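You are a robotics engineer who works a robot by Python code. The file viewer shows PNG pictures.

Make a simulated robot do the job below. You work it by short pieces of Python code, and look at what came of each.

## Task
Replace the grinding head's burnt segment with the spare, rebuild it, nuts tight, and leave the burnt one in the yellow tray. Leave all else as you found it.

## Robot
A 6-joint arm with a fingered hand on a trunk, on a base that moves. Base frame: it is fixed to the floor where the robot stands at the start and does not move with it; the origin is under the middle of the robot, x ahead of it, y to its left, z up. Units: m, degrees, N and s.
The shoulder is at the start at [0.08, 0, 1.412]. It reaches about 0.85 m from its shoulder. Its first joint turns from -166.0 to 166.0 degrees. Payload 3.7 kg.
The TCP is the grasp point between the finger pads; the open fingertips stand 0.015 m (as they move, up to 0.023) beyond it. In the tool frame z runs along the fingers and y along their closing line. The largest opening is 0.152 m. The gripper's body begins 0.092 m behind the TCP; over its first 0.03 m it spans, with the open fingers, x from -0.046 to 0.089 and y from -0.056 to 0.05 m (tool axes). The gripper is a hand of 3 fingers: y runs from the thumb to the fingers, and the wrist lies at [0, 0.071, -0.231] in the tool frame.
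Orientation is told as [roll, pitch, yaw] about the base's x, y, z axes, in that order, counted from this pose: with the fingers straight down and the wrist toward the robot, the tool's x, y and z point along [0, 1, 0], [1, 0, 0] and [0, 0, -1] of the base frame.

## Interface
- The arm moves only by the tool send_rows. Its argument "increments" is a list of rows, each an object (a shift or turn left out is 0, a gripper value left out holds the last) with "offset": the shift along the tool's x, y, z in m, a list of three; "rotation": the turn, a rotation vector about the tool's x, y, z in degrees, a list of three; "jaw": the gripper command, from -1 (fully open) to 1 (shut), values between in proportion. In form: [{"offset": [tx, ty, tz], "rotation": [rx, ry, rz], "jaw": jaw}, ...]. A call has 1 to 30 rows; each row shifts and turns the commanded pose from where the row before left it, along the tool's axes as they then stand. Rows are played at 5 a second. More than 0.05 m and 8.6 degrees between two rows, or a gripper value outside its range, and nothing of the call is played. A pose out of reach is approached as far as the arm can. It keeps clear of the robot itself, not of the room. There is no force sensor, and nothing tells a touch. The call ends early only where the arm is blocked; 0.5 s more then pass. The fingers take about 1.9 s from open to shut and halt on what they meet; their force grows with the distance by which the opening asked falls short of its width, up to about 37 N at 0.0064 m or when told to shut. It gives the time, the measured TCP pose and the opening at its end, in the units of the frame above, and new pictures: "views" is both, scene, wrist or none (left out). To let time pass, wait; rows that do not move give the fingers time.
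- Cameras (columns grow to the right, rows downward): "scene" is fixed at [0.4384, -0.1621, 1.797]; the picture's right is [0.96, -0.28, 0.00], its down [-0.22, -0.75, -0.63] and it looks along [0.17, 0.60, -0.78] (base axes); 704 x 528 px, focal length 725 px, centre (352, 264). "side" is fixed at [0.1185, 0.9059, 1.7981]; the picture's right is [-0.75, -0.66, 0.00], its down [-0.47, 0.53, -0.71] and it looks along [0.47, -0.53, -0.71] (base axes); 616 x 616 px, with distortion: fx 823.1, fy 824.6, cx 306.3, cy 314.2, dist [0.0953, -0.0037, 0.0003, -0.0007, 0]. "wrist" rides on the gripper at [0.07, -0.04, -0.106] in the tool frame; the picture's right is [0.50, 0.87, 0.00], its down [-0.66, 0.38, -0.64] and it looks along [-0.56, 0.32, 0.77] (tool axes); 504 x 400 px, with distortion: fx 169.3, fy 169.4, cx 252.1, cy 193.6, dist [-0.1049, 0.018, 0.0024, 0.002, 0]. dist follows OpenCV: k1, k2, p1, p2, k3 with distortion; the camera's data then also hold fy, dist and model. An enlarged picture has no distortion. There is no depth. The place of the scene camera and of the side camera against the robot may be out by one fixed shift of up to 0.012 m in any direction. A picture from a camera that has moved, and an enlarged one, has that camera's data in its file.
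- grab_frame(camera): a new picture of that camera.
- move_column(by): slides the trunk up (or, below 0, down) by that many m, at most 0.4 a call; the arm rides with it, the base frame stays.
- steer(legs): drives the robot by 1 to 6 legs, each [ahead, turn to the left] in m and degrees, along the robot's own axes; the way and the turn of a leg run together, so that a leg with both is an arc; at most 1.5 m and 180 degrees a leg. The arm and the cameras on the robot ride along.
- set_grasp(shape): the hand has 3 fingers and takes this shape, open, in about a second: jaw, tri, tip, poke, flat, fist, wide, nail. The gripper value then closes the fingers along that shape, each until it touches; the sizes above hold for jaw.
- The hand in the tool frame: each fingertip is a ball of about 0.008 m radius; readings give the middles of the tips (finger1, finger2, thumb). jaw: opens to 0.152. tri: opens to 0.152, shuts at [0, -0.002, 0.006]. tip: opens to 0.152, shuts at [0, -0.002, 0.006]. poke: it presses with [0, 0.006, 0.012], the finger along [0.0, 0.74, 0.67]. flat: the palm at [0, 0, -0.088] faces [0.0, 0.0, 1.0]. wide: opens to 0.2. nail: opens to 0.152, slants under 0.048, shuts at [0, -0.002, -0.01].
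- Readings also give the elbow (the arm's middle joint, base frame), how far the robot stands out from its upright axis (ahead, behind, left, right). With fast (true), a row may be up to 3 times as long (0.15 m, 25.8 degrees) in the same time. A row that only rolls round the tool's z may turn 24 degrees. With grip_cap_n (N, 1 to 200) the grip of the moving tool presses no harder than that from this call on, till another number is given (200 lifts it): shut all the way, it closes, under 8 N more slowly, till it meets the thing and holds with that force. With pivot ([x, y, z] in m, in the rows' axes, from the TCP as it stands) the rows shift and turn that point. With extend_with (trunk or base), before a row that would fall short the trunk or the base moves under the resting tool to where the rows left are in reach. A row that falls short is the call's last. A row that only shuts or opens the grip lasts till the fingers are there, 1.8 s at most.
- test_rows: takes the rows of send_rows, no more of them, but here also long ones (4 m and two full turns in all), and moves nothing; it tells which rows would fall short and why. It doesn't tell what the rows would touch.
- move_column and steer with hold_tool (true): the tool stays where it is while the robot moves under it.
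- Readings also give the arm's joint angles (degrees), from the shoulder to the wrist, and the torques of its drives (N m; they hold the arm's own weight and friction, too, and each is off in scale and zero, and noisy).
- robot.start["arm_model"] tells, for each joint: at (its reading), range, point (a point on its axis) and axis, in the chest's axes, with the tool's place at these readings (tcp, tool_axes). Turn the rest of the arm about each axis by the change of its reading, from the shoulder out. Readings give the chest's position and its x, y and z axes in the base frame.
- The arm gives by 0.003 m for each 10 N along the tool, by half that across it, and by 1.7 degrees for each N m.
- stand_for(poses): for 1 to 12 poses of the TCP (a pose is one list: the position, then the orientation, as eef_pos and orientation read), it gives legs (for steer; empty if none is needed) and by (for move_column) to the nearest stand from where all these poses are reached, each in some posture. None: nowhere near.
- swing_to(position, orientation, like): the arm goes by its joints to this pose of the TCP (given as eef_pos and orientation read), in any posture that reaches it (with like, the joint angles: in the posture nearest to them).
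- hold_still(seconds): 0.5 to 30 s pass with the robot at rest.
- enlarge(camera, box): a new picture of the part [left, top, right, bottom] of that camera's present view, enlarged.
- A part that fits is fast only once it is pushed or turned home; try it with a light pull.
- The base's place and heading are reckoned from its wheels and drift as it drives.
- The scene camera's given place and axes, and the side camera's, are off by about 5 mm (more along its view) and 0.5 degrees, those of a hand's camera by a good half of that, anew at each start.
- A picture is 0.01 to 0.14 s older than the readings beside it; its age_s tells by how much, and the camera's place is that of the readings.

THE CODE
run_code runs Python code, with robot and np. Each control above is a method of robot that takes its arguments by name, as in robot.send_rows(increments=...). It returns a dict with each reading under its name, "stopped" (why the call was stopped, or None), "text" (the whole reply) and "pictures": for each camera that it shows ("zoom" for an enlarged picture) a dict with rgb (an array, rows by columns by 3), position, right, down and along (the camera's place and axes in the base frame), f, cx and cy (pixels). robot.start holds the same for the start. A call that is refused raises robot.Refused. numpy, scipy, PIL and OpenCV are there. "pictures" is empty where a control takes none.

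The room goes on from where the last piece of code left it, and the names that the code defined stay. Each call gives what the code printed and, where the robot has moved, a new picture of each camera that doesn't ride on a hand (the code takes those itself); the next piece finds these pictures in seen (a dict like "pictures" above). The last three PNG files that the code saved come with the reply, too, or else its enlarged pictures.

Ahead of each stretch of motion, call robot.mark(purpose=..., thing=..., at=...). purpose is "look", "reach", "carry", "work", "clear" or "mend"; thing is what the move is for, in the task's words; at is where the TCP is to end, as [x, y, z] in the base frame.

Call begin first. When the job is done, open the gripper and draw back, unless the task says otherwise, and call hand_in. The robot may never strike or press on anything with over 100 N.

Request:
begin()

```text
The code runs in /workdir/runs/start0.
time_s: 0.0
eef_pos: [-0.0728, 0.5619, 1.1242]
orientation: [0.1, 0.0, 0.0]
finger_gap: 0.1519
shape: jaw
fingertips: [[0.0725, 0.0421, 0.006], [-0.0732, 0.0423, 0.0065], [0.0003, -0.0841, 0.0057]]
joint angles: [-98.3, 61.2, 0.0, 53.3, 40.9, -103.5, 112.2]
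joint torques: [-0.54, 18.83, 0.25, 4.35, 0.42, 0.25, 0.02]
elbow: [0.0364, 0.3135, 1.2779]
trunk travel left (down, up): [-0.772, 0.068]
robot x, y, heading: [-0.0016, -0.0012, -0.0]
stands out: [0.268, 0.268, 0.659, 0.304]
chest position: [0.0002, 0.0005, 1.4112]
chest axes: [[1.0, 0.0, 0.0], [0.0, 1.0, -0.0002], [0.0, 0.0002, 1.0]]
at 0 s; pictures: scene, side
```

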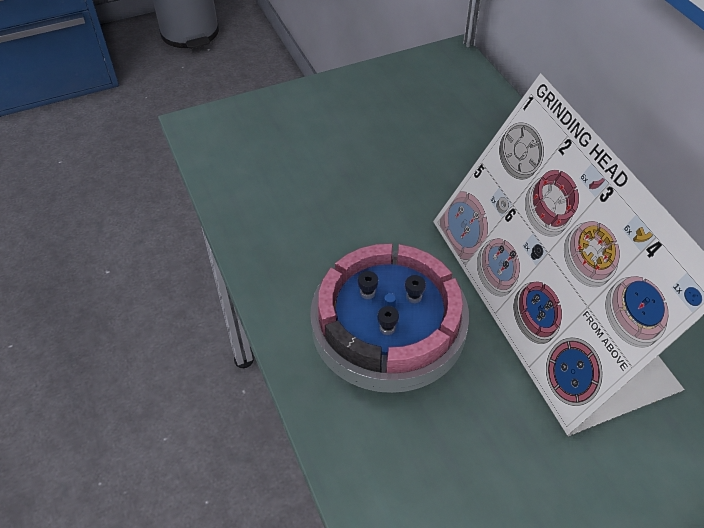

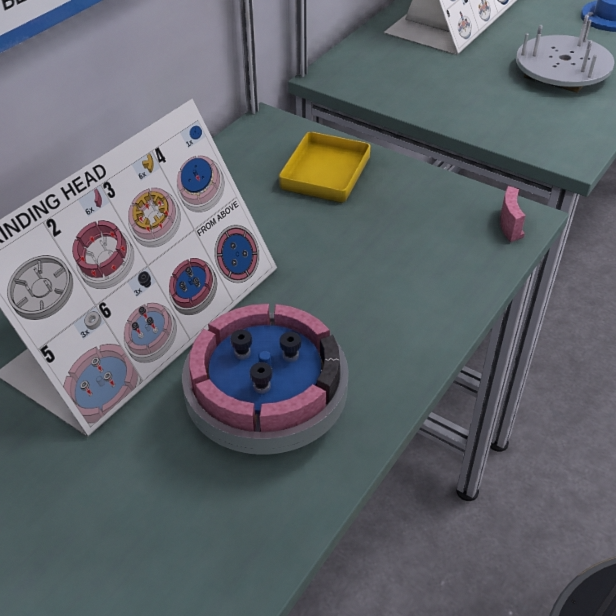

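```python
from PIL import Image
import cv2, json
print({k:v for k,v in robot.start.items() if k not in ('pictures',)})
def save(p,name):
    Image.fromarray(p['rgb'] if isinstance(p,dict) else p).save(name)
r=robot.enlarge(camera='scene',box=[430,70,704,440]); save(r['pictures']['zoom'],'a.png'); print({k:v for k,v in r['pictures']['zoom'].items() if k!='rgb'}, r['pictures']['zoom']['rgb'].shape)
r=robot.enlarge(camera='side',box=[0,100,290,440]); save(r['pictures']['zoom'],'b.png')
r=robot.enlarge(camera='scene',box=[300,230,480,400]); save(r['pictures']['zoom'],'c.png')
```

```text
{'stopped': None, 'text': 'time_s: 0.0\neef_pos: [-0.0728, 0.5619, 1.1242]\norientation: [0.1, 0.0, 0.0]\nfinger_gap: 0.1519\nshape: jaw\nfingertips: [[0.0725, 0.0421, 0.006], [-0.0732, 0.0423, 0.0065], [0.0003, -0.0841, 0.0057]]\njoint angles: [-98.3, 61.2, 0.0, 53.3, 40.9, -103.5, 112.2]\njoint torques: [-0.54, 18.83, 0.25, 4.35, 0.42, 0.25, 0.02]\nelbow: [0.0364, 0.3135, 1.2779]\ntrunk travel left (down, up): [-0.772, 0.068]\nrobot x, y, heading: [-0.0016, -0.0012, -0.0]\nstands out: [0.268, 0.268, 0.659, 0.304]\nchest position: [0.0002, 0.0005, 1.4112]\nchest axes: [[1.0, 0.0, 0.0], [0.0, 1.0, -0.0002], [0.0, 0.0002, 1.0]]', 'time_s': 0.0, 'eef_pos': [-0.0728, 0.5619, 1.1242], 'orientation': [0.1, 0.0, 0.0], 'finger_gap': 0.1519, 'shape': 'jaw', 'fingertips': [[0.0725, 0.0421, 0.006], [-0.0732, 0.0423, 0.0065], [0.0003, -0.0841, 0.0057]], 'joint angles': [-98.3, 61.2, 0.0, 53.3, 40.9, -103.5, 112.2], 'joint torques': [-0.54, 18.83, 0.25, 4.35, 0.42, 0.25, 0.02], 'elbow': [0.0364, 0.3135, 1.2779], 'trunk travel left (down, up)': [-0.772, 0.068], 'robot x, y, heading': [-0.0016, -0.0012, -0.0], 'stands out': [0.268, 0.268, 0.659, 0.304], 'chest position': [0.0002, 0.0005, 1.4112], 'chest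 axes': [[1.0, 0.0, 0.0], [0.0, 1.0, -0.0002], [0.0, 0.0002, 1.0]], 'arm_model': {'at': [-98.28, 61.21, 0.0, 53.35, 40.85, -103.54, 112.21], 'range': [[-164.0, 164.0], [-66.0, 124.0], [0.0, 0.0], [2.0, 147.0], [-164.0, 164.0], [-115.0, 55.0], [-172.0, 172.0]], 'point': [[0.0801, -0.0003, 0.0983], [0.0801, -0.0003, 0.0001], [0.0671, 0.0885, -0.0492], [0.0345, 0.3124, -0.1335], [0.0215, 0.4022, -0.1306], [-0.0019, 0.5624, -0.0566], [-0.0468, 0.5624, -0.1102]], 'axis': [[0.0, 0.0002, -1.0], [0.9896, 0.1441, 0.0], [0.0, 0.0, 0.0], [0.9896, 0.1441, 0.0], [-0.131, 0.9, 0.4158], [0.7093, 0.3781, -0.5949], [-0.6427, 0.0003, -0.7661]], 'slides': [False, False, False, False, False, False, False], 'tcp': [-0.0725, 0.5625, -0.2872], 'tool_axes': [[0.0, 1.0, 0.0004], [1.0, 0.0, 0.0001], [0.0001, 0.0004, -1.0]]}}
{'position': array([ 0.4384, -0.1621,  1.797 ]), 'right': array([ 0.9604, -0.2787,  0.    ]), 'down': array([-0.2172, -0.7485, -0.6266]), 'along': array([ 0.1747,  0.6017, -0.7794]), 'f': 1035.1, 'cx': 201.7, 'cy': 276.8, 'age_s': 0.044} (528, 704, 3)
at 0 s; pictures: a.png, b.png, c.png
```

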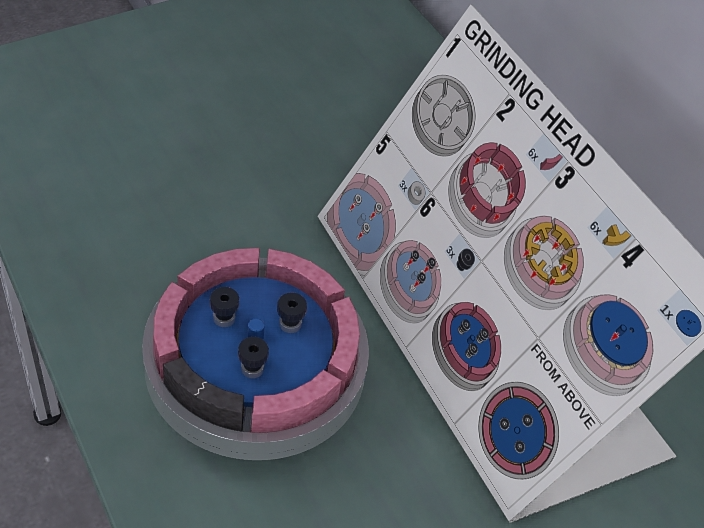

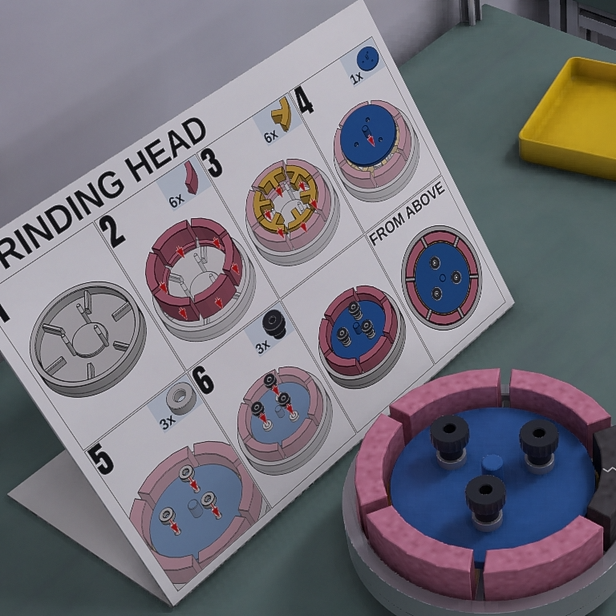

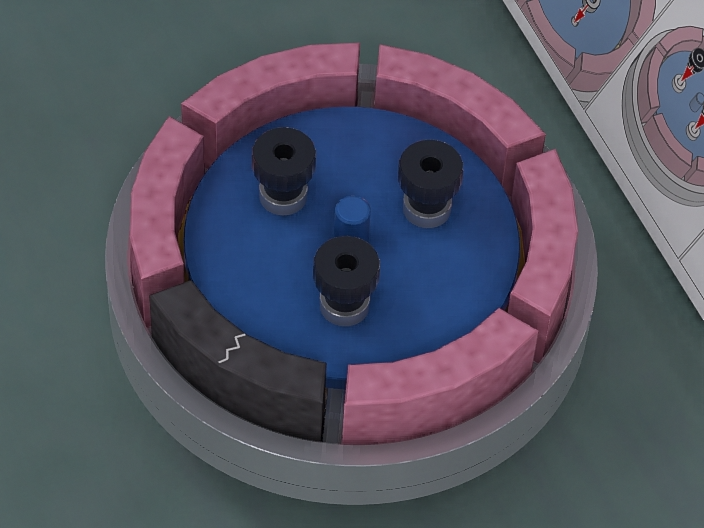

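```python
def zoom(cam,box,name=None):
    r=robot.enlarge(camera=cam,box=box); p=r['pictures']['zoom']
    if name: save(p,name)
    return p
zoom('side',[0,230,103,333],'a.png')
zoom('side',[55,190,158,293],'b.png')
zoom('side',[105,145,208,248],'c.png')
```

```text
at 0 s; pictures: a.png, b.png, c.png
```

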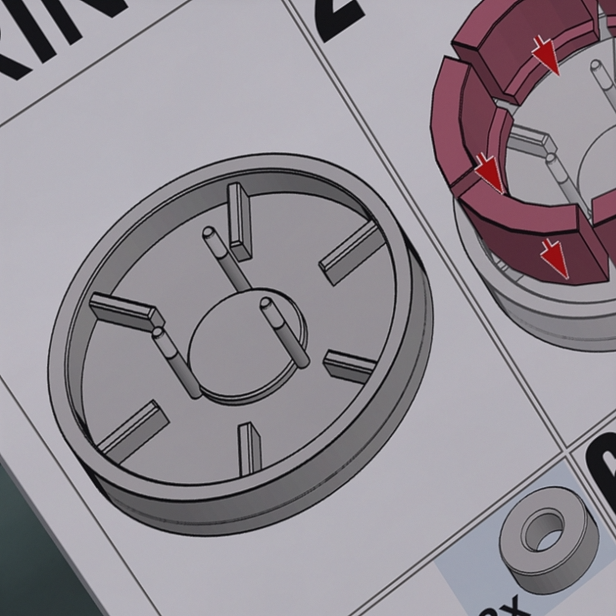

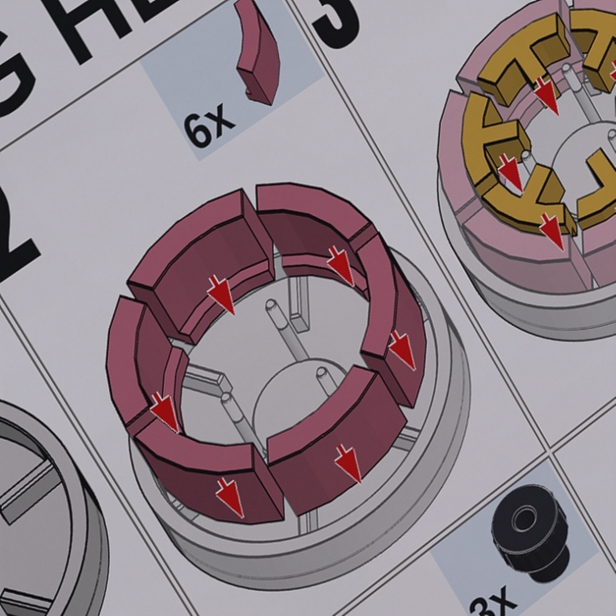

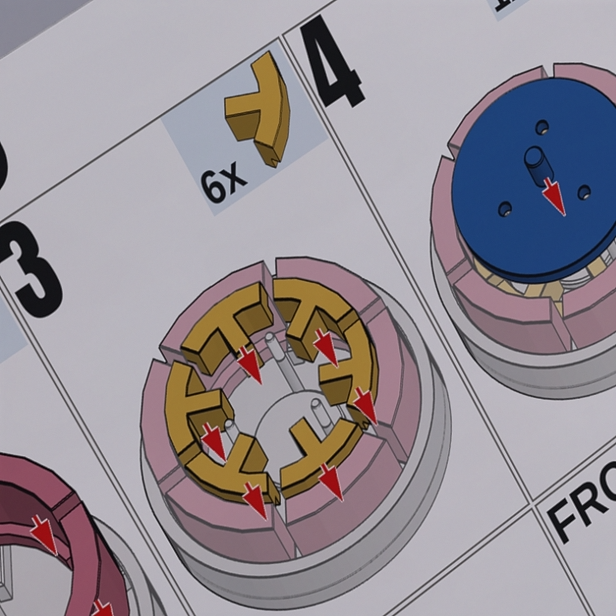

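```python
zoom('scene',[480,100,600,190],'a.png')
zoom('scene',[510,155,630,245],'b.png')
zoom('scene',[550,205,670,295],'c.png')
```

```text
at 0 s; pictures: a.png, b.png, c.png
```

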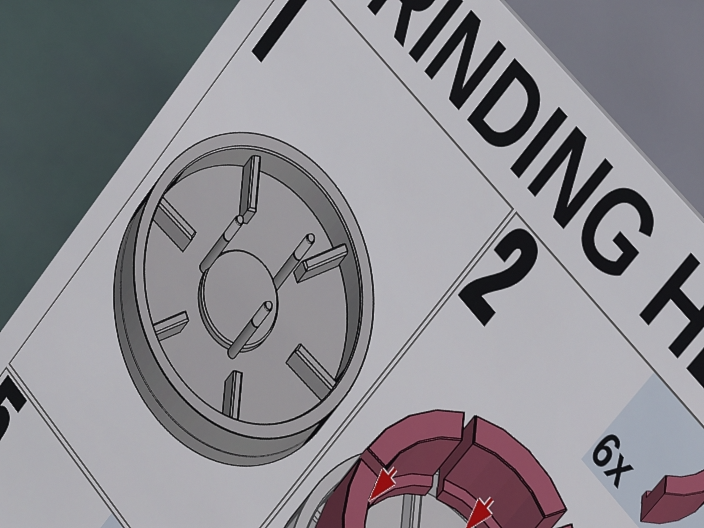

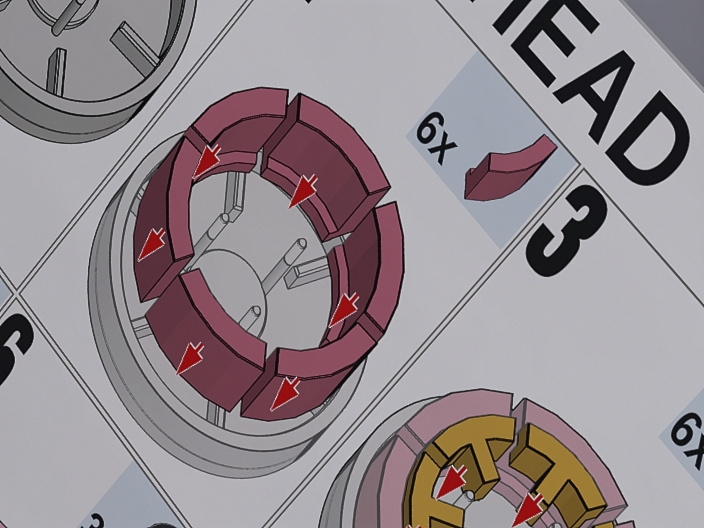

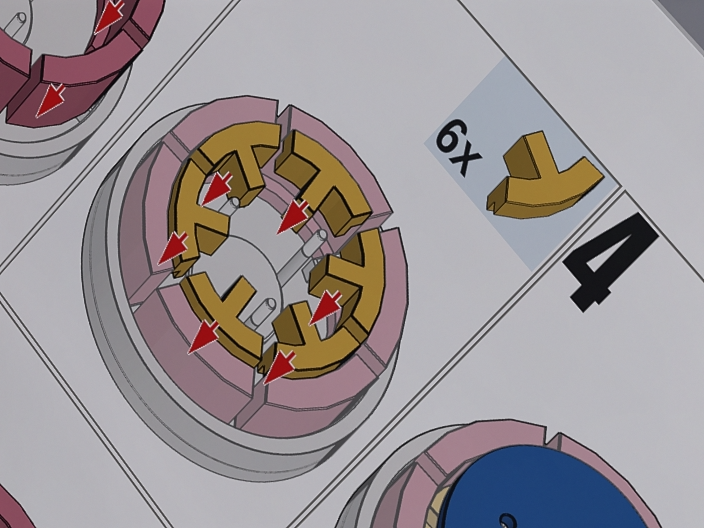

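```python
zoom('scene',[584,255,704,345],'a.png')
zoom('side',[50,260,200,410],'b.png')
zoom('side',[460,160,563,263],'c.png')
```

```text
at 0 s; pictures: a.png, b.png, c.png
```

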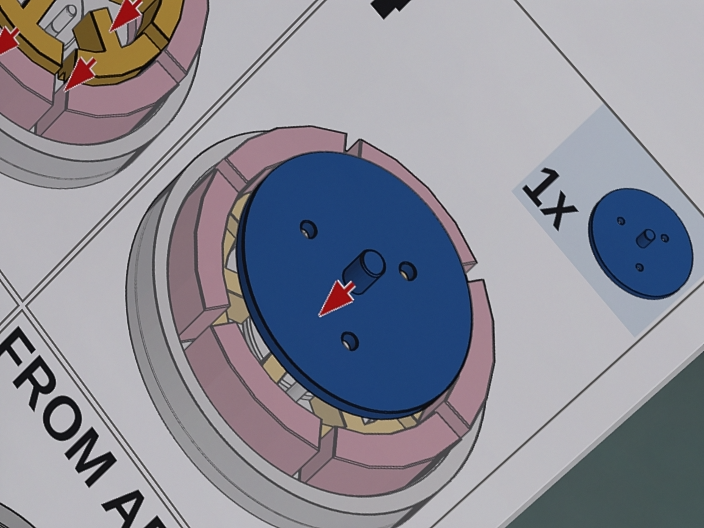

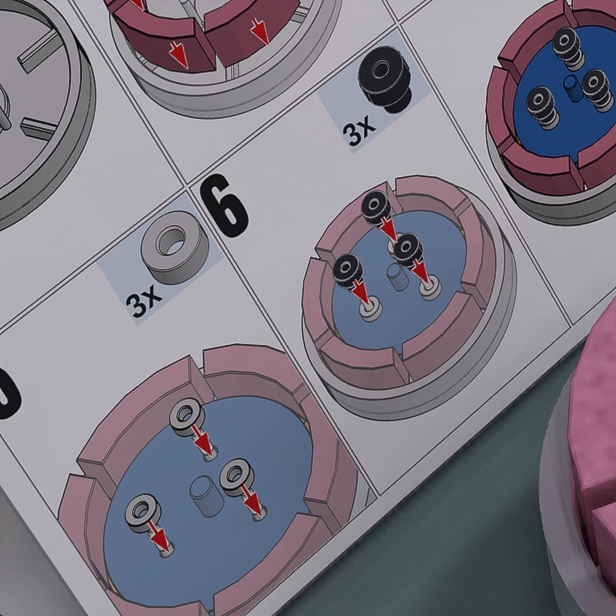

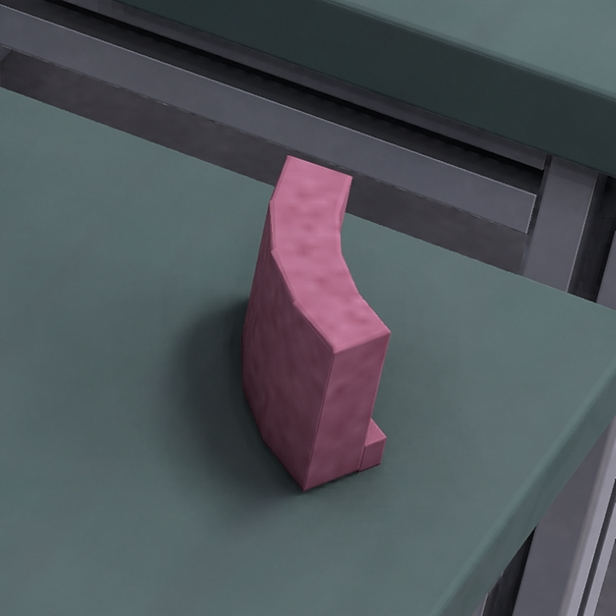

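```python
Zs=zoom('scene',[330,255,450,345],'a.png')
Zd=zoom('side',[213,310,316,413],'b.png')
Zd2=zoom('side',[175,290,355,470],'c.png')
for p in (Zs,Zd,Zd2,robot.start['pictures']['side'],robot.start['pictures']['scene']):
    print({k:v for k,v in p.items() if k!='rgb'})
print(robot.start['pictures'].keys())
```

```text
{'position': array([ 0.4384, -0.1621,  1.797 ]), 'right': array([ 0.9604, -0.2787,  0.    ]), 'down': array([-0.2172, -0.7485, -0.6266]), 'along': array([ 0.1747,  0.6017, -0.7794]), 'f': 4255.3, 'cx': 129.1, 'cy': 52.8, 'age_s': 0.044}
{'position': array([0.1185, 0.9059, 1.7981]), 'right': array([-0.7483, -0.6634,  0.    ]), 'down': array([-0.4695,  0.5296, -0.7065]), 'along': array([ 0.4687, -0.5287, -0.7077]), 'f': 4928.2, 'cx': 557.6, 'cy': 25.6, 'age_s': 0.047}
{'position': array([0.1185, 0.9059, 1.7981]), 'right': array([-0.7483, -0.6634,  0.    ]), 'down': array([-0.4695,  0.5296, -0.7065]), 'along': array([ 0.4687, -0.5287, -0.7077]), 'f': 2822.5, 'cx': 449.0, 'cy': 83.6, 'age_s': 0.047}
{'position': array([0.1185, 0.9059, 1.7981]), 'right': array([-0.7483, -0.6634,  0.    ]), 'down': array([-0.4695,  0.5296, -0.7065]), 'along': array([ 0.4687, -0.5287, -0.7077]), 'f': 823.1, 'cx': 306.3, 'cy': 314.2, 'fy': 824.6, 'dist': array([ 0.0953, -0.0037,  0.0003, -0.0007,  0.    ]), 'model': 'radial', 'age_s': 0.047}
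{'position': array([ 0.4384, -0.1621,  1.797 ]), 'right': array([ 0.9604, -0.2787,  0.    ]), 'down': array([-0.2172, -0.7485, -0.6266]), 'along': array([ 0.1747,  0.6017, -0.7794]), 'f': 725.3, 'cx': 352.0, 'cy': 264.0, 'age_s': 0.044}
dict_keys(['scene', 'wrist', 'side'])
at 0 s; pictures: a.png, b.png, c.png
```

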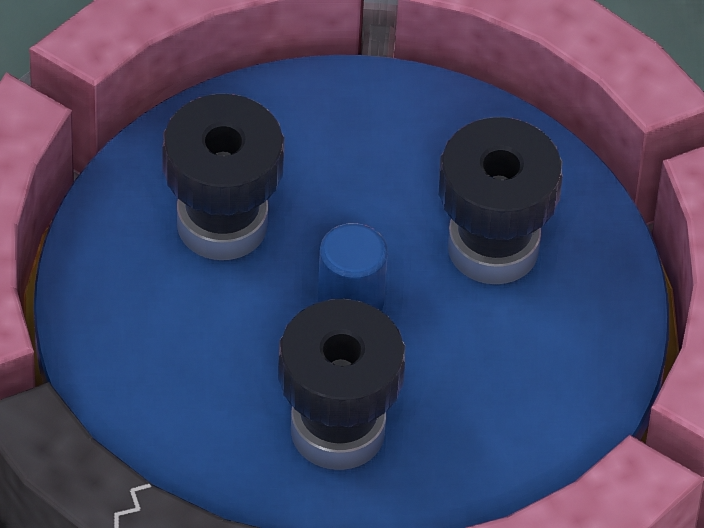

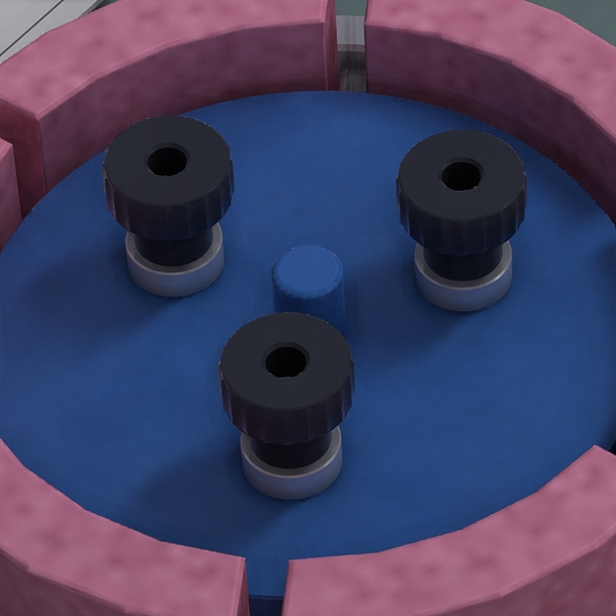

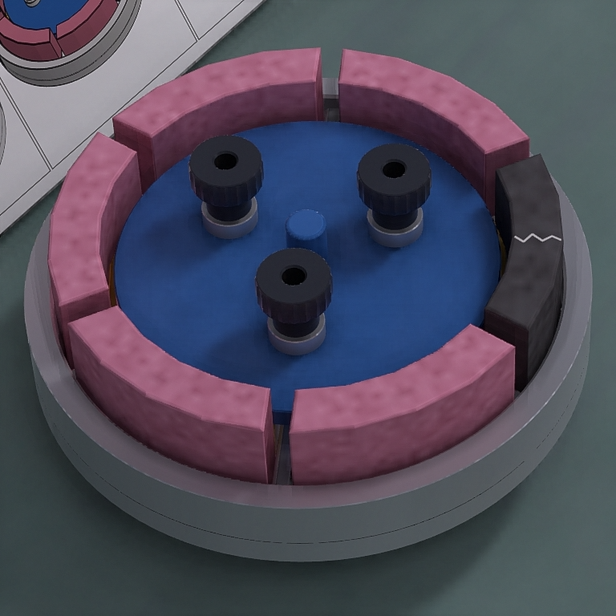

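```python
np.set_printoptions(precision=4,suppress=True,linewidth=150)
from scipy.spatial.transform import Rotation as Rot
from scipy.optimize import least_squares
def camR(p):
    M=np.array([p['right'],p['down'],p['along']],float)
    U,S,Vt=np.linalg.svd(M); return U@Vt
def ray(p,uv):
    uv=np.array(uv,float)
    if 'dist' in p and p.get('dist') is not None:
        K=np.array([[p['f'],0,p['cx']],[0,p.get('fy',p['f']),p['cy']],[0,0,1]])
        n=cv2.undistortPointsIter(uv.reshape(1,1,2),K,np.array(p['dist'],float),None,None,(3,100,1e-9)).ravel()
    else: n=np.array([(uv[0]-p['cx'])/p['f'],(uv[1]-p['cy'])/p['f']])
    d=camR(p).T@np.array([n[0],n[1],1.]); return np.array(p['position'],float),d/np.linalg.norm(d)
def proj(p,X):
    X=np.atleast_2d(X); c=(X-np.array(p['position']))@camR(p).T
    x=c[:,0]/c[:,2]; y=c[:,1]/c[:,2]
    if 'dist' in p and p.get('dist') is not None:
        k1,k2,p1,p2,k3=p['dist']; r2=x*x+y*y; s=1+k1*r2+k2*r2*r2+k3*r2**3
        x,y=x*s+2*p1*x*y+p2*(r2+2*x*x), y*s+p1*(r2+2*y*y)+2*p2*x*y
    return np.stack([x*p['f']+p['cx'],y*p.get('fy',p['f'])+p['cy']],1)
def tri(*obs):
    A=np.zeros((3,3));b=np.zeros(3);rs=[ray(p,uv) for p,uv in obs]
    for o,d in rs:
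        M=np.eye(3)-np.outer(d,d);A+=M;b+=M@o
    X=np.linalg.solve(A,b)
    return X,[ (X-o)-d*((X-o)@d) for o,d in rs][0]
def onz(p,uv,z):
    o,d=ray(p,uv); return o+d*(z-o[2])/d[2]
for n,a,b in [('A',(341.5,348),(461,174)),('B',(223,139),(285.5,360)),('C',(501,163),(167,159)),('knob',(353,249),(308,269))]:
    print(n,tri((Zs,a),(Zd,b)))
Zs2=zoom('scene',[300,230,480,400],'a.png')
print({k:v for k,v in Zs2.items() if k!='rgb'})
save(robot.start['pictures']['wrist'],'b.png')
```

```text
A (array([0.6371, 0.3571, 0.9975]), array([-0.0026, -0.0008, -0.0012]))
B (array([0.6288, 0.4224, 0.997 ]), array([-0.0027, -0.0008, -0.0012]))
C (array([0.6897, 0.3971, 0.9973]), array([-0.0025, -0.0007, -0.0013]))
knob (array([0.6518, 0.3919, 0.9842]), array([-0.0027, -0.0008, -0.0012]))
{'position': array([ 0.4384, -0.1621,  1.797 ]), 'right': array([ 0.9604, -0.2787,  0.    ]), 'down': array([-0.2172, -0.7485, -0.6266]), 'along': array([ 0.1747,  0.6017, -0.7794]), 'f': 2252.8, 'cx': 234.0, 'cy': 105.6, 'age_s': 0.044}
at 0 s; pictures: a.png, b.png
```

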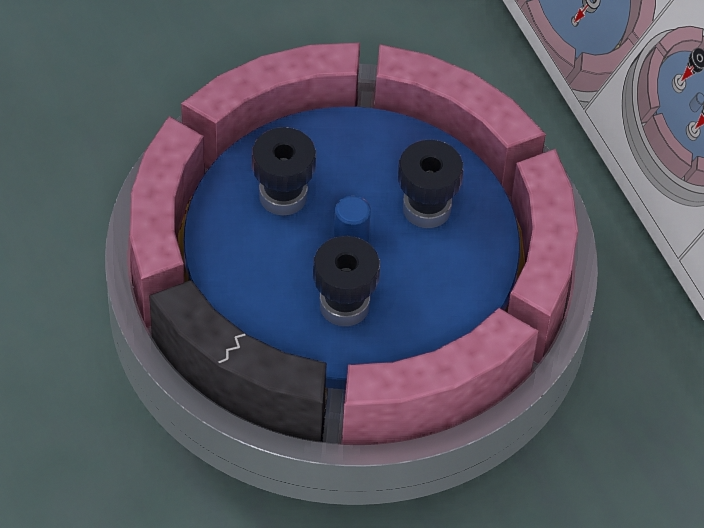

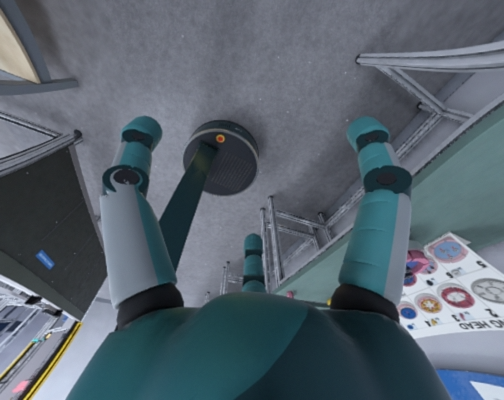

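```python
S0=robot.start['pictures']['scene']; D0=robot.start['pictures']['side']
print('sheet corners',tri((S0,(569,435)),(D0,(276,267))),tri((S0,(434,222)),(D0,(88,435))),tri((S0,(541,74)),(D0,(-70,260))))
Zt=zoom('side',[270,115,380,225],'a.png')
Zsp=zoom('side',[460,160,563,263])
za=zoom('scene',[520,370,640,460],'b.png'); zb=zoom('side',[220,215,323,318],'c.png')
```

```text
sheet corners (array([0.8393, 0.1731, 0.884 ]), array([-0.0029, -0.0009, -0.0016])) (array([0.7993, 0.592 , 0.8807]), array([-0.0031, -0.0009, -0.002 ])) (array([0.9685, 0.6348, 1.122 ]), array([0.0008, 0.0002, 0.0009]))
at 0 s; pictures: a.png, b.png, c.png
```

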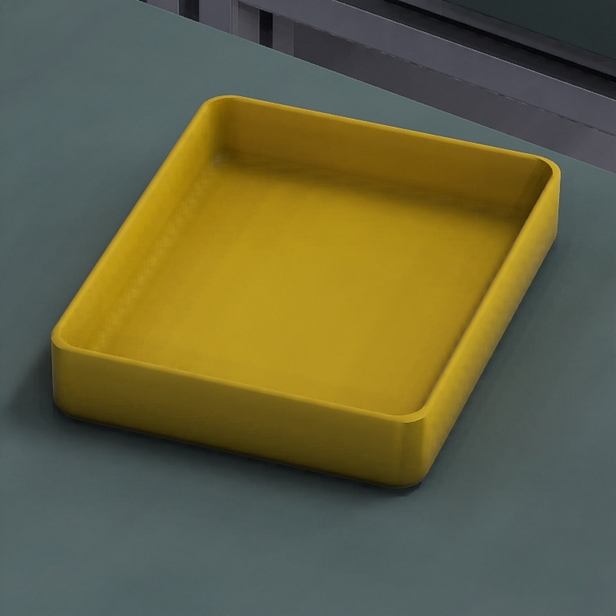

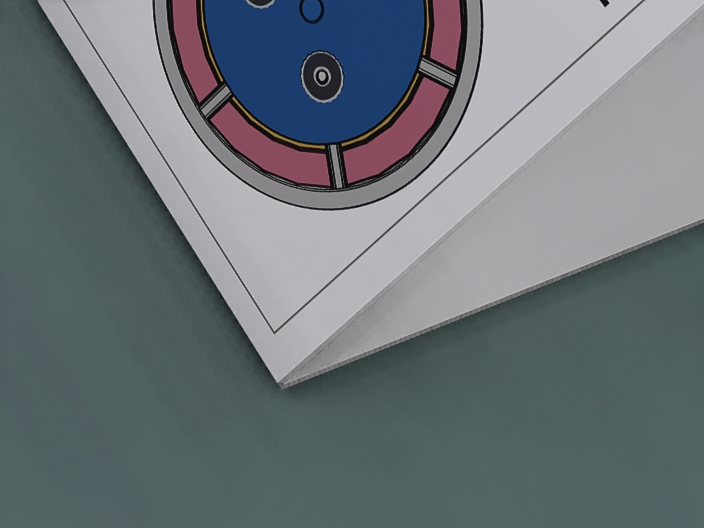

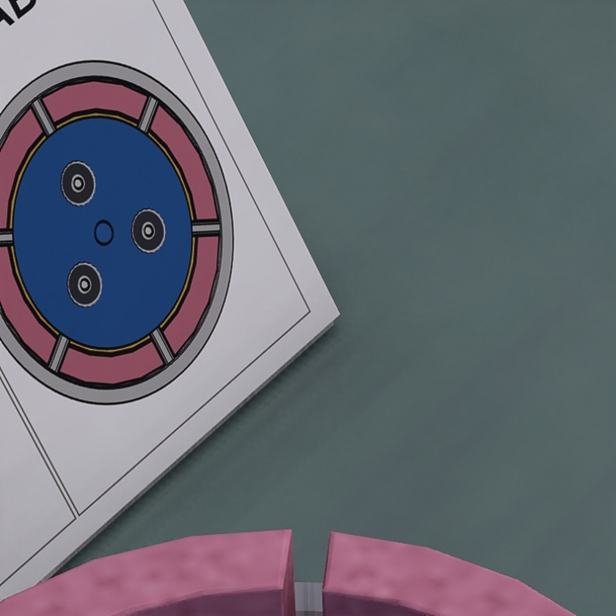

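```python
print('sheet corner',tri((za,(278,383)),(zb,(340,316))), tri((za,(274,332)),(zb,(310,311))))
TZ=0.880
for n,uv in [('tray bl',(60,410)),('tray br',(415,488)),('tray far r',(557,235))]: print(n,onz(Zt,uv,TZ))
for uv in [(50,342),(418,424),(562,160),(215,90)]: print('tray top',onz(Zt,uv,TZ+0.03))
print('spare bottom',[onz(Zsp,uv,TZ) for uv in [(305,490),(360,471),(381,464),(263,440),(244,388)]])
for h in (0.05,0.06,0.065,0.07):
    print(h,[onz(Zsp,uv,TZ+h) for uv in [(334,350),(390,332),(288,155),(352,177)]])
print('table edge',[onz(D0,uv,TZ) for uv in [(567,213),(280,615),(262,103)]],[onz(S0,uv,TZ) for uv in [(159,116),(326,527),(465,36)]])
# burnt corners
for n,a,b in [('burnt inner near(-y)',(326,363),(496,169)),('burnt outer -y',(325,399),(541,154)),('burnt inner +y',(191,281),(486,310)),('burnt outer +y',(150,294),(527,327))]:
    X,e=tri((Zs2,a),(Zd2,b)); print(n,X,e,np.hypot(*(X[:2]-[0.6518,0.3920])),np.degrees(np.arctan2(X[1]-0.392,X[0]-0.6518)))
```

```text
sheet corner (array([0.837 , 0.1735, 0.8836]), array([-0.003 , -0.0009, -0.0017])) (array([0.8392, 0.1829, 0.8903]), array([-0.0029, -0.0008, -0.0016]))
tray bl [0.98   0.0056 0.88  ]
tray br [ 0.865  -0.0399  0.88  ]
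tray far r [ 0.9198 -0.1829  0.88  ]
tray top [0.9794 0.0101 0.91  ]
tray top [ 0.8612 -0.0353  0.91  ]
tray top [ 0.9202 -0.1836  0.91  ]
tray top [ 1.0379 -0.1374  0.91  ]
spare bottom [array([ 0.58  , -0.1433,  0.88  ]), array([ 0.5727, -0.1611,  0.88  ]), array([ 0.5698, -0.1679,  0.88  ]), array([ 0.6011, -0.1546,  0.88  ]), array([ 0.6181, -0.1714,  0.88  ])]
0.05 [array([ 0.5811, -0.1439,  0.93  ]), array([ 0.5736, -0.1613,  0.93  ]), array([ 0.6395, -0.214 ,  0.93  ]), array([ 0.6198, -0.2171,  0.93  ])]
0.06 [array([ 0.5758, -0.1318,  0.94  ]), array([ 0.5684, -0.149 ,  0.94  ]), array([ 0.6335, -0.2011,  0.94  ]), array([ 0.614 , -0.2042,  0.94  ])]
0.065 [array([ 0.5731, -0.1258,  0.945 ]), array([ 0.5657, -0.1429,  0.945 ]), array([ 0.6305, -0.1946,  0.945 ]), array([ 0.6111, -0.1977,  0.945 ])]
0.07 [array([ 0.5704, -0.1197,  0.95  ]), array([ 0.5631, -0.1367,  0.95  ]), array([ 0.6275, -0.1882,  0.95  ]), array([ 0.6082, -0.1912,  0.95  ])]
table edge [array([ 0.5482, -0.2768,  0.88  ]), array([0.4268, 0.6034, 0.88  ]), array([ 1.211 , -0.1863,  0.88  ])] [array([0.3869, 1.0042, 0.88  ]), array([0.4944, 0.1479, 0.88  ]), array([1.0565, 1.0874, 0.88  ])]
burnt inner near(-y) [0.6165 0.3199 0.9822] [-0.0027 -0.0008 -0.0011] 0.08031420406646608 -116.07226125781013
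burnt outer -y [0.6094 0.3022 0.9828] [-0.0038 -0.0011 -0.0014] 0.09930299375846238 -115.26659905691348
burnt inner +y [0.5725 0.377  0.9809] [-0.0031 -0.0009 -0.0011] 0.08069674138853138 -169.297892316565
burnt outer +y [0.5538 0.3744 0.9829] [-0.0026 -0.0008 -0.0009] 0.09958863135081038 -169.81428620328415
at 0 s; pictures: none, as the robot has not moved
```

```python
AM=robot.start['arm_model']
q0=np.array(AM['at']); PT=np.array(AM['point']); AX=np.array(AM['axis']); RNG=np.array(AM['range'])
T0=np.array(AM['tcp']); R0=np.array(AM['tool_axes']).T
IDX=[0,1,3,4,5,6]
def fk(q,allp=False):
    R=np.eye(3);t=np.zeros(3);pts=[];axs=[]
    for i in IDX:
        a=AX[i]/np.linalg.norm(AX[i]); Ri=Rot.from_rotvec(a*np.radians(q[i]-q0[i])).as_matrix()
        pts.append(R@PT[i]+t); axs.append(R@a)
        t=t+R@(PT[i]-Ri@PT[i]); R=R@Ri
    if allp: return R@T0+t,R@R0,np.array(pts),np.array(axs)
    return R@T0+t,R@R0
RD=np.array([[0,1,0],[1,0,0],[0,0,-1.]]).T
def Rof(o): return Rot.from_euler('xyz',o,degrees=True).as_matrix()@RD
def ik(p,R,q,n=60):
    q=np.array(q,float)
    for it in range(n):
        pp,RR,pts,axs=fk(q,True)
        e=np.r_[p-pp,0.3*Rot.from_matrix(R@RR.T).as_rotvec()]
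        if np.linalg.norm(e)<1e-5: break
        J=np.vstack([np.cross(axs,pp-pts).T,0.3*axs.T])
        dq=np.linalg.solve(J.T@J+1e-5*np.eye(6),J.T@e); m=np.abs(dq).max()
        if m>0.3: dq*=0.3/m
        q[IDX]+=np.degrees(dq); q=np.clip(q,RNG[:,0],RNG[:,1])
    return q,np.linalg.norm(e)<3e-4
def chestframe(p,R,st):
    x,y,h,z=st; Rh=Rot.from_euler('z',h,degrees=True).as_matrix()
    return Rh.T@(np.array(p)-[x,y,z]),Rh.T@R
rng=np.random.default_rng(0)
def allsol(p,R,n=25):
    out=[]
    for k in range(n):
        q=rng.uniform(RNG[:,0],RNG[:,1]); q[0]=-np.degrees(np.arctan2(p[1],p[0]-0.08)); q[1]=40;q[3]=70
        q,ok=ik(p,R,q)
        if ok and not any(np.abs(q-o).max()<2 for o in out): out.append(q)
    return out
st=(0.19,0.12,0,1.411)
for yaw in range(-180,180,30):
    p,R=chestframe([0.652,0.392,0.99],Rof([0,0,yaw]),st)
    print(yaw,[np.round(s) for s in allsol(p,R,12)])
print(robot.stand_for(poses=[[0.652,0.392,0.99,0,0,0],[0.95,-0.087,0.95,0,0,0],[0.6,-0.18,0.92,0,0,0]]))
```

```text
-180 [array([ -41.,   24.,    0.,   97.,  -25.,  -89., -146.])]
-150 []
-120 [array([-31.,  23.,   0.,  99.,  18., -86., 156.])]
-90 [array([-28.,  27.,   0.,  92.,  35., -97., 129.])]
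-60 [array([ -27.,   33.,    0.,   82.,   43., -111.,  104.])]
-30 []
0 []
30 []
60 []
90 []
120 []
150 [array([ -44.,   29.,    0.,   89.,  -39., -101., -120.])]
{'stopped': None, 'text': 'legs: None\nby: None', 'legs': None, 'by': None, 'pictures': {}}
at 0 s; pictures: scene, side
```

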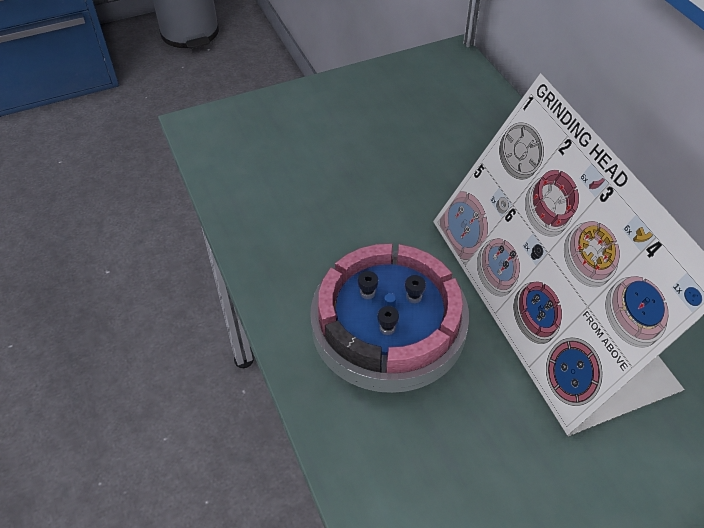

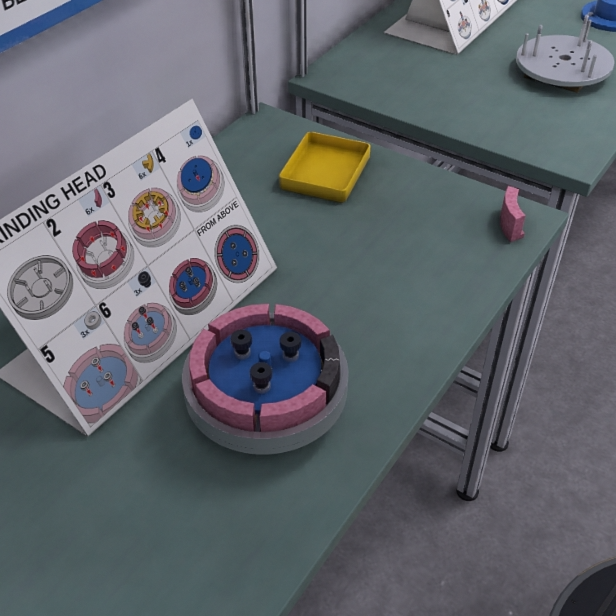

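```python
def yawrange(pt,st,yaw0,step=4):
    p,R=chestframe(pt,Rof([0,0,yaw0]),st)
    res=[]
    for s in allsol(p,R,6):
        ends=[]
        for sg in (-1,1):
            q=s.copy();y=yaw0
            while abs(y-yaw0)<400:
                pp,RR=chestframe(pt,Rof([0,0,y+sg*step]),st)
                q2,ok=ik(pp,RR,q,20)
                if not ok or np.abs(q2-q).max()>30: break
                q=q2;y+=sg*step
            ends.append(y)
        res.append((ends,np.round(s).astype(int).tolist()))
    return res
import time
t=time.time()
for zc in (1.479,1.411,1.3,1.2,1.1):
    for r in (0.35,0.45,0.55,0.62,0.7):
        print(zc,r,yawrange([0.08+r,0,0.99],(0,0,0,zc),-120))
print(time.time()-t)
```

```text
1.479 0.35 []
1.479 0.45 [([-172, -72], [8, 22, 0, 86, 37, -90, 118])]
1.479 0.55 [([-172, -96], [7, 42, 0, 49, 37, -76, 109])]
1.479 0.62 []
1.479 0.7 []
1.411 0.35 [([-168, -108], [11, 10, 0, 119, 40, -109, 129])]
1.411 0.45 [([-168, -92], [8, 25, 0, 96, 37, -101, 126])]
1.411 0.55 [([-172, -72], [7, 43, 0, 63, 36, -88, 118])]
1.411 0.62 []
1.411 0.7 []
1.3 0.35 []
1.3 0.45 []
1.3 0.55 [([-168, -88], [7, 49, 0, 75, 37, -103, 129])]
1.3 0.62 [([-172, -108], [6, 66, 0, 38, 36, -86, 117])]
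1.3 0.7 []
1.2 0.35 []
1.2 0.45 []
1.2 0.55 [([-168, -112], [7, 59, 0, 77, 40, -112, 137])]
1.2 0.62 [([-168, -104], [6, 74, 0, 43, 36, -96, 124])]
1.2 0.7 []
1.1 0.35 []
1.1 0.45 []
1.1 0.55 []
1.1 0.62 [([-168, -116], [6, 88, 0, 31, 36, -98, 126])]
1.1 0.7 []
5.429331302642822
at 0 s; pictures: none, as the robot has not moved
```

```python
def Rt(yaw,tau=0.):
    # yaw about vertical, lean tau about tool x so that the wrist comes over the TCP
    return Rot.from_euler('z',yaw,degrees=True).as_matrix()@Rot.from_euler('y',-tau,degrees=True).as_matrix()@RD
print(Rt(0,17)@np.array([0,0.071,-0.231]))
QN=np.array([7,40,0,60,36,-88,118.])
def yr(pt,st,tau,yaw0,step=3,marg=2):
    p,R=chestframe(pt,Rt(yaw0,tau),st)
    q=QN.copy(); q[0]=-np.degrees(np.arctan2(p[1],p[0]-0.08))
    s,ok=ik(p,R,q)
    if not ok: return None
    ends=[]
    for sg in (-1,1):
        q=s.copy();y=yaw0
        while abs(y-yaw0)<400:
            pp,RR=chestframe(pt,Rt(y+sg*step,tau),st)
            q2,ok=ik(pp,RR,q,20)
            if not ok or np.abs(q2-q).max()>30 or q2[3]<22 or q2[5]<-115+marg or abs(q2[6])>172-marg: break
            q=q2;y+=sg*step
        ends.append(y)
    return ends
for tau in (0,5,10,15,20):
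    print(tau,[(r,yr([0.08+r,0,0.99],(0,0,0,1.479),tau,-140)) for r in (0.36,0.40,0.44,0.47,0.5,0.52,0.54,0.56)])
```

```text
[0.0004 0.     0.2417]
0 [(0.36, [-170, -92]), (0.4, [-170, -86]), (0.44, [-170, -80]), (0.47, [-170, -68]), (0.5, [-170, -53]), (0.52, [-170, -71]), (0.54, [-170, -89]), (0.56, [-170, -104])]
5 [(0.36, [-170, -92]), (0.4, [-170, -86]), (0.44, [-170, -77]), (0.47, [-170, -68]), (0.5, [-170, -41]), (0.52, [-170, -56]), (0.54, [-170, -83]), (0.56, [-170, -104])]
10 [(0.36, [-167, -92]), (0.4, [-167, -86]), (0.44, [-170, -77]), (0.47, [-170, -68]), (0.5, [-170, -50]), (0.52, [-170, 169]), (0.54, [-170, -71]), (0.56, [-170, -110])]
15 [(0.36, [-167, -92]), (0.4, [-167, -83]), (0.44, [-167, -74]), (0.47, [-167, -65]), (0.5, [-170, -50]), (0.52, [-170, -29]), (0.54, [-170, 169]), (0.56, [-140, -140])]
20 [(0.36, [-167, -89]), (0.4, [-167, -83]), (0.44, [-167, -71]), (0.47, [-167, -62]), (0.5, [-170, -47]), (0.52, [-170, -32]), (0.54, [-170, 169]), (0.56, None)]
at 0 s; pictures: none, as the robot has not moved
```

```python
def feas(pt,R,S,zc,br=1,marg=2):
    st=(S[0]-0.08,S[1],0,zc)
    p,Rc=chestframe(pt,R,st)
    q=np.array([0,35,0,70,25*br,-88,140.*br]); q[0]=-np.degrees(np.arctan2(p[1],p[0]-0.08))
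    q,ok=ik(p,Rc,q,40)
    m=min(q[5]+115,172-abs(q[6]),q[3]-20,147-q[3]) if ok else -99
    return m,q
def Rz(a): return Rot.from_euler('z',a,degrees=True).as_matrix()
def lean(dirdeg,ang):  # wrist leans toward the direction dirdeg
    d=np.radians(dirdeg); return Rot.from_rotvec(np.radians(ang)*np.array([-np.sin(d),np.cos(d),0])).as_matrix()
HC=np.array([0.6518,0.392])
slot=np.array([0.652+0.09*np.cos(np.radians(-142.6)),0.392+0.09*np.sin(np.radians(-142.6)),0.972])
spare=np.array([0.607,-0.181,0.92])
for a in (35,40,45,50):
    S=HC-0.5*np.array([np.cos(np.radians(a)),np.sin(np.radians(a))])
    for br,psi in ((1,-22.6),(-1,217.4)):
        best=[]
        for lr in (-10,-5,0,5,10,15):
            for lt in (-15,-10,-5,0,5,10,15):
                Rs=lean(-142.6,lr)@lean(-52.6,lt)@Rt(psi)
                m1,q1=feas(slot,Rs,S,1.479,br); m1b,_=feas(slot+[0,0,0.06],Rs,S,1.479,br)
                m2,q2=feas(spare,Rz(-177.6)@Rs,S,1.479,br)
                best.append((round(min(m1,m1b,m2),1),lr,lt,round(m1),round(m1b),round(m2)))
        ok=[b for b in best if b[0]>1]; ok.sort(key=lambda b:np.hypot(b[1],b[2]))
        print(a,S,br,ok[:4])
```

```text
35 [0.2422 0.1052] 1 []
35 [0.2422 0.1052] -1 []
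40 [0.2688 0.0706] 1 []
40 [0.2688 0.0706] -1 []
45 [0.2982 0.0384] 1 []
45 [0.2982 0.0384] -1 [(np.float64(1.5), 0, 0, 3, 1, 6), (np.float64(1.5), 0, -5, 4, 2, 5), (np.float64(1.4), 0, 5, 2, 1, 8), (np.float64(2.3), 5, 0, 4, 2, 5)]
50 [0.3304 0.009 ] 1 []
50 [0.3304 0.009 ] -1 [(np.float64(2.1), 0, 0, 10, 8, 2), (np.float64(3.8), -5, 0, 9, 7, 4), (np.float64(4.2), 0, 5, 9, 8, 4), (np.float64(1.9), -5, -5, 9, 6, 2)]
at 0 s; pictures: none, as the robot has not moved
```

```python
LOG=[]
def show(r):
    print('t',r['time_s'],'stop',r['stopped'],'pos',r['eef_pos'],'ori',r['orientation'],'gap',r['finger_gap'])
    print('  q',r['joint angles'],'tq',r['joint torques'],'chest',r['chest position'],'tips',r['fingertips'])
robot.mark(purpose='reach',thing='first nut of the grinding head',at=[0.60,0.36,1.13])
r=robot.move_column(by=0.066); show(r)
r=robot.steer(legs=[[0.236,7.0]]); show(r); print(r['text'])
```

```text
t 1.4 stop None pos [-0.0724, 0.5628, 1.1894] ori [0.1, 0.0, 0.0] gap 0.1519
  q [-98.3, 61.3, 0.0, 53.2, 40.8, -103.5, 112.2] tq [0.07, 19.19, 0.54, 3.99, 0.47, 0.08, 0.06] chest [-0.0001, 0.0009, 1.4772] tips [[0.0725, 0.0421, 0.006], [-0.0732, 0.0423, 0.0065], [0.0003, -0.0841, 0.0057]]
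t 3.4 stop None pos [0.0923, 0.5648, 1.1895] ori [-0.1, -0.1, 7.0] gap 0.1519
  q [-98.3, 61.3, 0.0, 53.2, 40.9, -103.5, 112.2] tq [-0.16, 19.42, -0.13, 3.99, 0.32, 0.23, 0.07] chest [0.2328, 0.0153, 1.4772] tips [[0.0725, 0.0421, 0.006], [-0.0732, 0.0423, 0.0065], [0.0003, -0.0841, 0.0057]]
time_s: 3.4
eef_pos: [0.0923, 0.5648, 1.1895]
orientation: [-0.1, -0.1, 7.0]
finger_gap: 0.1519
shape: jaw
fingertips: [[0.0725, 0.0421, 0.006], [-0.0732, 0.0423, 0.0065], [0.0003, -0.0841, 0.0057]]
joint angles: [-98.3, 61.3, 0.0, 53.2, 40.9, -103.5, 112.2]
joint torques: [-0.16, 19.42, -0.13, 3.99, 0.32, 0.23, 0.07]
elbow: [0.2343, 0.331, 1.3409]
trunk travel left (down, up): [-0.837, 0.003]
robot x, y, heading: [0.2388, 0.0146, 7.1]
stands out: [0.268, 0.268, 0.659, 0.304]
chest position: [0.2328, 0.0153, 1.4772]
chest axes: [[0.9925, 0.122, 0.0028], [-0.122, 0.9925, -0.0001], [-0.0028, -0.0002, 1.0]]
at 3 s; pictures: scene, side
```

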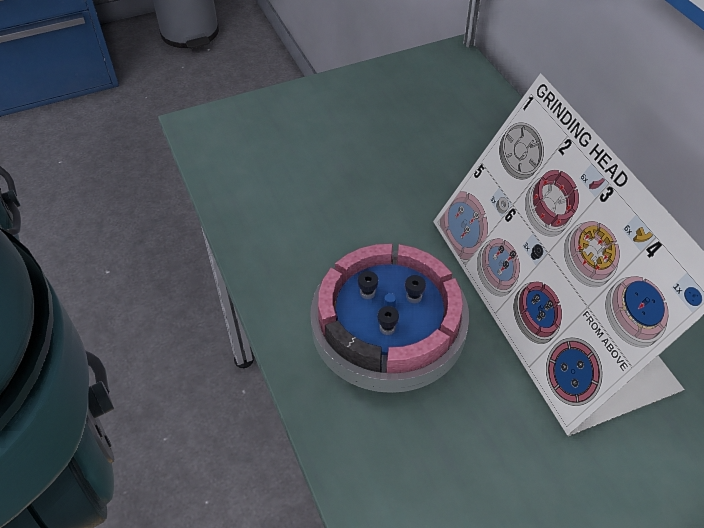

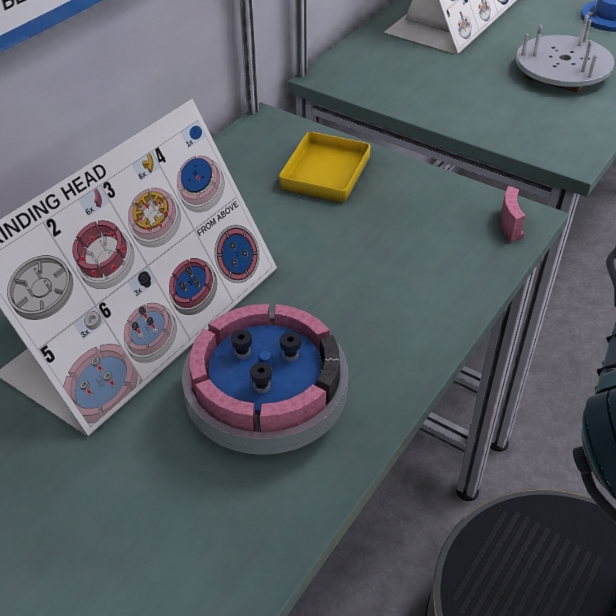

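```python
CH={'p':np.array(r['chest position']),'R':np.array(r['chest axes']).T}
def tochest(p,R): return CH['R'].T@(np.array(p)-CH['p']),CH['R'].T@R
def IK(p,R,q=None,br=-1):
    pc,Rc=tochest(p,R)
    if q is None:
        q=np.array([0,35,0,70,25*br,-88,140.*br]); q[0]=-np.degrees(np.arctan2(pc[1],pc[0]-0.08))
    return ik(pc,Rc,q,50)
def FK(q):
    p,R=fk(q); return CH['R']@p+CH['p'],CH['R']@R
qn=np.array(r['joint angles']); print(FK(qn)[0],r['eef_pos'])
for z in (1.14,1.10,1.06,1.03,0.993):
    print(z,[(y,np.round(IK([0.637,0.357,z],Rt(y))[0][[3,5,6]]).tolist(),bool(IK([0.637,0.357,z],Rt(y))[1])) for y in (120,135,150,180,214)])
qt,ok=IK([0.61,0.37,1.13],Rt(185)); print(qt,ok)
for s in np.linspace(0,1,11):
    p,R=FK(qn+(qt-qn)*s); print(round(s,1),p,R[:,2])
```

```text
[0.0926 0.5648 1.19  ] [0.0923, 0.5648, 1.1895]
1.14 [(120, [83.0, -115.0, -100.0], False), (135, [89.0, -115.0, -111.0], False), (150, [94.0, -115.0, -123.0], False), (180, [104.0, -106.0, -145.0], True), (214, [110.0, -100.0, -171.0], True)]
1.1 [(120, [80.0, -115.0, -93.0], False), (135, [86.0, -115.0, -105.0], False), (150, [91.0, -112.0, -117.0], True), (180, [101.0, -100.0, -141.0], True), (214, [106.0, -92.0, -170.0], True)]
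1.06 [(120, [75.0, -115.0, -87.0], False), (135, [81.0, -115.0, -100.0], True), (150, [87.0, -107.0, -112.0], True), (180, [96.0, -94.0, -137.0], True), (214, [102.0, -85.0, -169.0], True)]
1.03 [(120, [71.0, -115.0, -83.0], False), (135, [77.0, -111.0, -96.0], True), (150, [83.0, -103.0, -108.0], True), (180, [93.0, -89.0, -134.0], True), (214, [98.0, -79.0, -168.0], True)]
0.993 [(120, [64.0, -112.0, -77.0], True), (135, [71.0, -105.0, -91.0], True), (150, [77.0, -98.0, -104.0], True), (180, [87.0, -83.0, -131.0], True), (214, [93.0, -72.0, -166.0], True)]
[ -49.193    29.6261    0.      105.7666  -31.1955 -105.3572 -145.4194] True
0.0 [0.0926 0.5648 1.19  ] [ 0.002 -0.    -1.   ]
0.1 [0.1595 0.6274 1.1836] [ 0.0598  0.3288 -0.9425]
0.2 [0.223  0.6727 1.191 ] [ 0.0824  0.5896 -0.8035]
0.3 [0.2798 0.6974 1.2034] [ 0.0537  0.7631 -0.644 ]
0.4 [0.329  0.7015 1.2121] [-0.0223  0.8512 -0.5243]
0.5 [0.3732 0.6867 1.2109] [-0.1202  0.8655 -0.4861]
0.6 [0.4164 0.6548 1.1981] [-0.2027  0.8163 -0.5408]
0.7 [0.4623 0.6064 1.1767] [-0.2359  0.7057 -0.668 ]
0.8 [0.512  0.5418 1.153 ] [-0.2038  0.5306 -0.8227]
0.9 [0.5629 0.462  1.1351] [-0.1153  0.291  -0.9497]
1.0 [0.61 0.37 1.13] [ 0. -0. -1.]
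at 3 s; pictures: none, as the robot has not moved
```

```python
robot.mark(purpose='reach',thing='first nut of the grinding head',at=[0.61,0.37,1.13])
try:
    r=robot.swing_to(position=[0.61,0.37,1.13],orientation=[0,0,-175],like=[round(float(x),1) for x in qt]); show(r)
    g=robot.grab_frame(camera='wrist'); W1=g['pictures']['wrist']; save(W1,'a.png'); print({k:v for k,v in W1.items() if k!='rgb'}); print(g.keys())
except robot.Refused as e: print('refused',e)
```

```text
t 9.0 stop None pos [0.6094, 0.3697, 1.1297] ori [-0.2, 0.0, -175.2] gap 0.1519
  q [-49.6, 29.5, 0.0, 106.4, -31.6, -105.8, -145.2] tq [-0.25, 12.75, 0.6, 3.57, -0.42, 0.51, 0.0] chest [0.2381, 0.0155, 1.4776] tips [[0.0725, 0.0421, 0.006], [-0.0732, 0.0423, 0.0065], [0.0003, -0.0841, 0.0057]]
{'position': array([0.6564, 0.304 , 1.2364]), 'right': array([-0.8219, -0.5695, -0.0032]), 'down': array([-0.4363,  0.6261,  0.6462]), 'along': array([-0.3661,  0.5325, -0.7632]), 'f': 169.3, 'cx': 252.1, 'cy': 193.6, 'fy': 169.4, 'dist': array([-0.1049,  0.018 ,  0.0024,  0.002 ,  0.    ]), 'model': 'radial', 'age_s': 0.036}
dict_keys(['stopped', 'text', 'taken', 'pictures'])
at 9 s; pictures: scene, side, a.png
```

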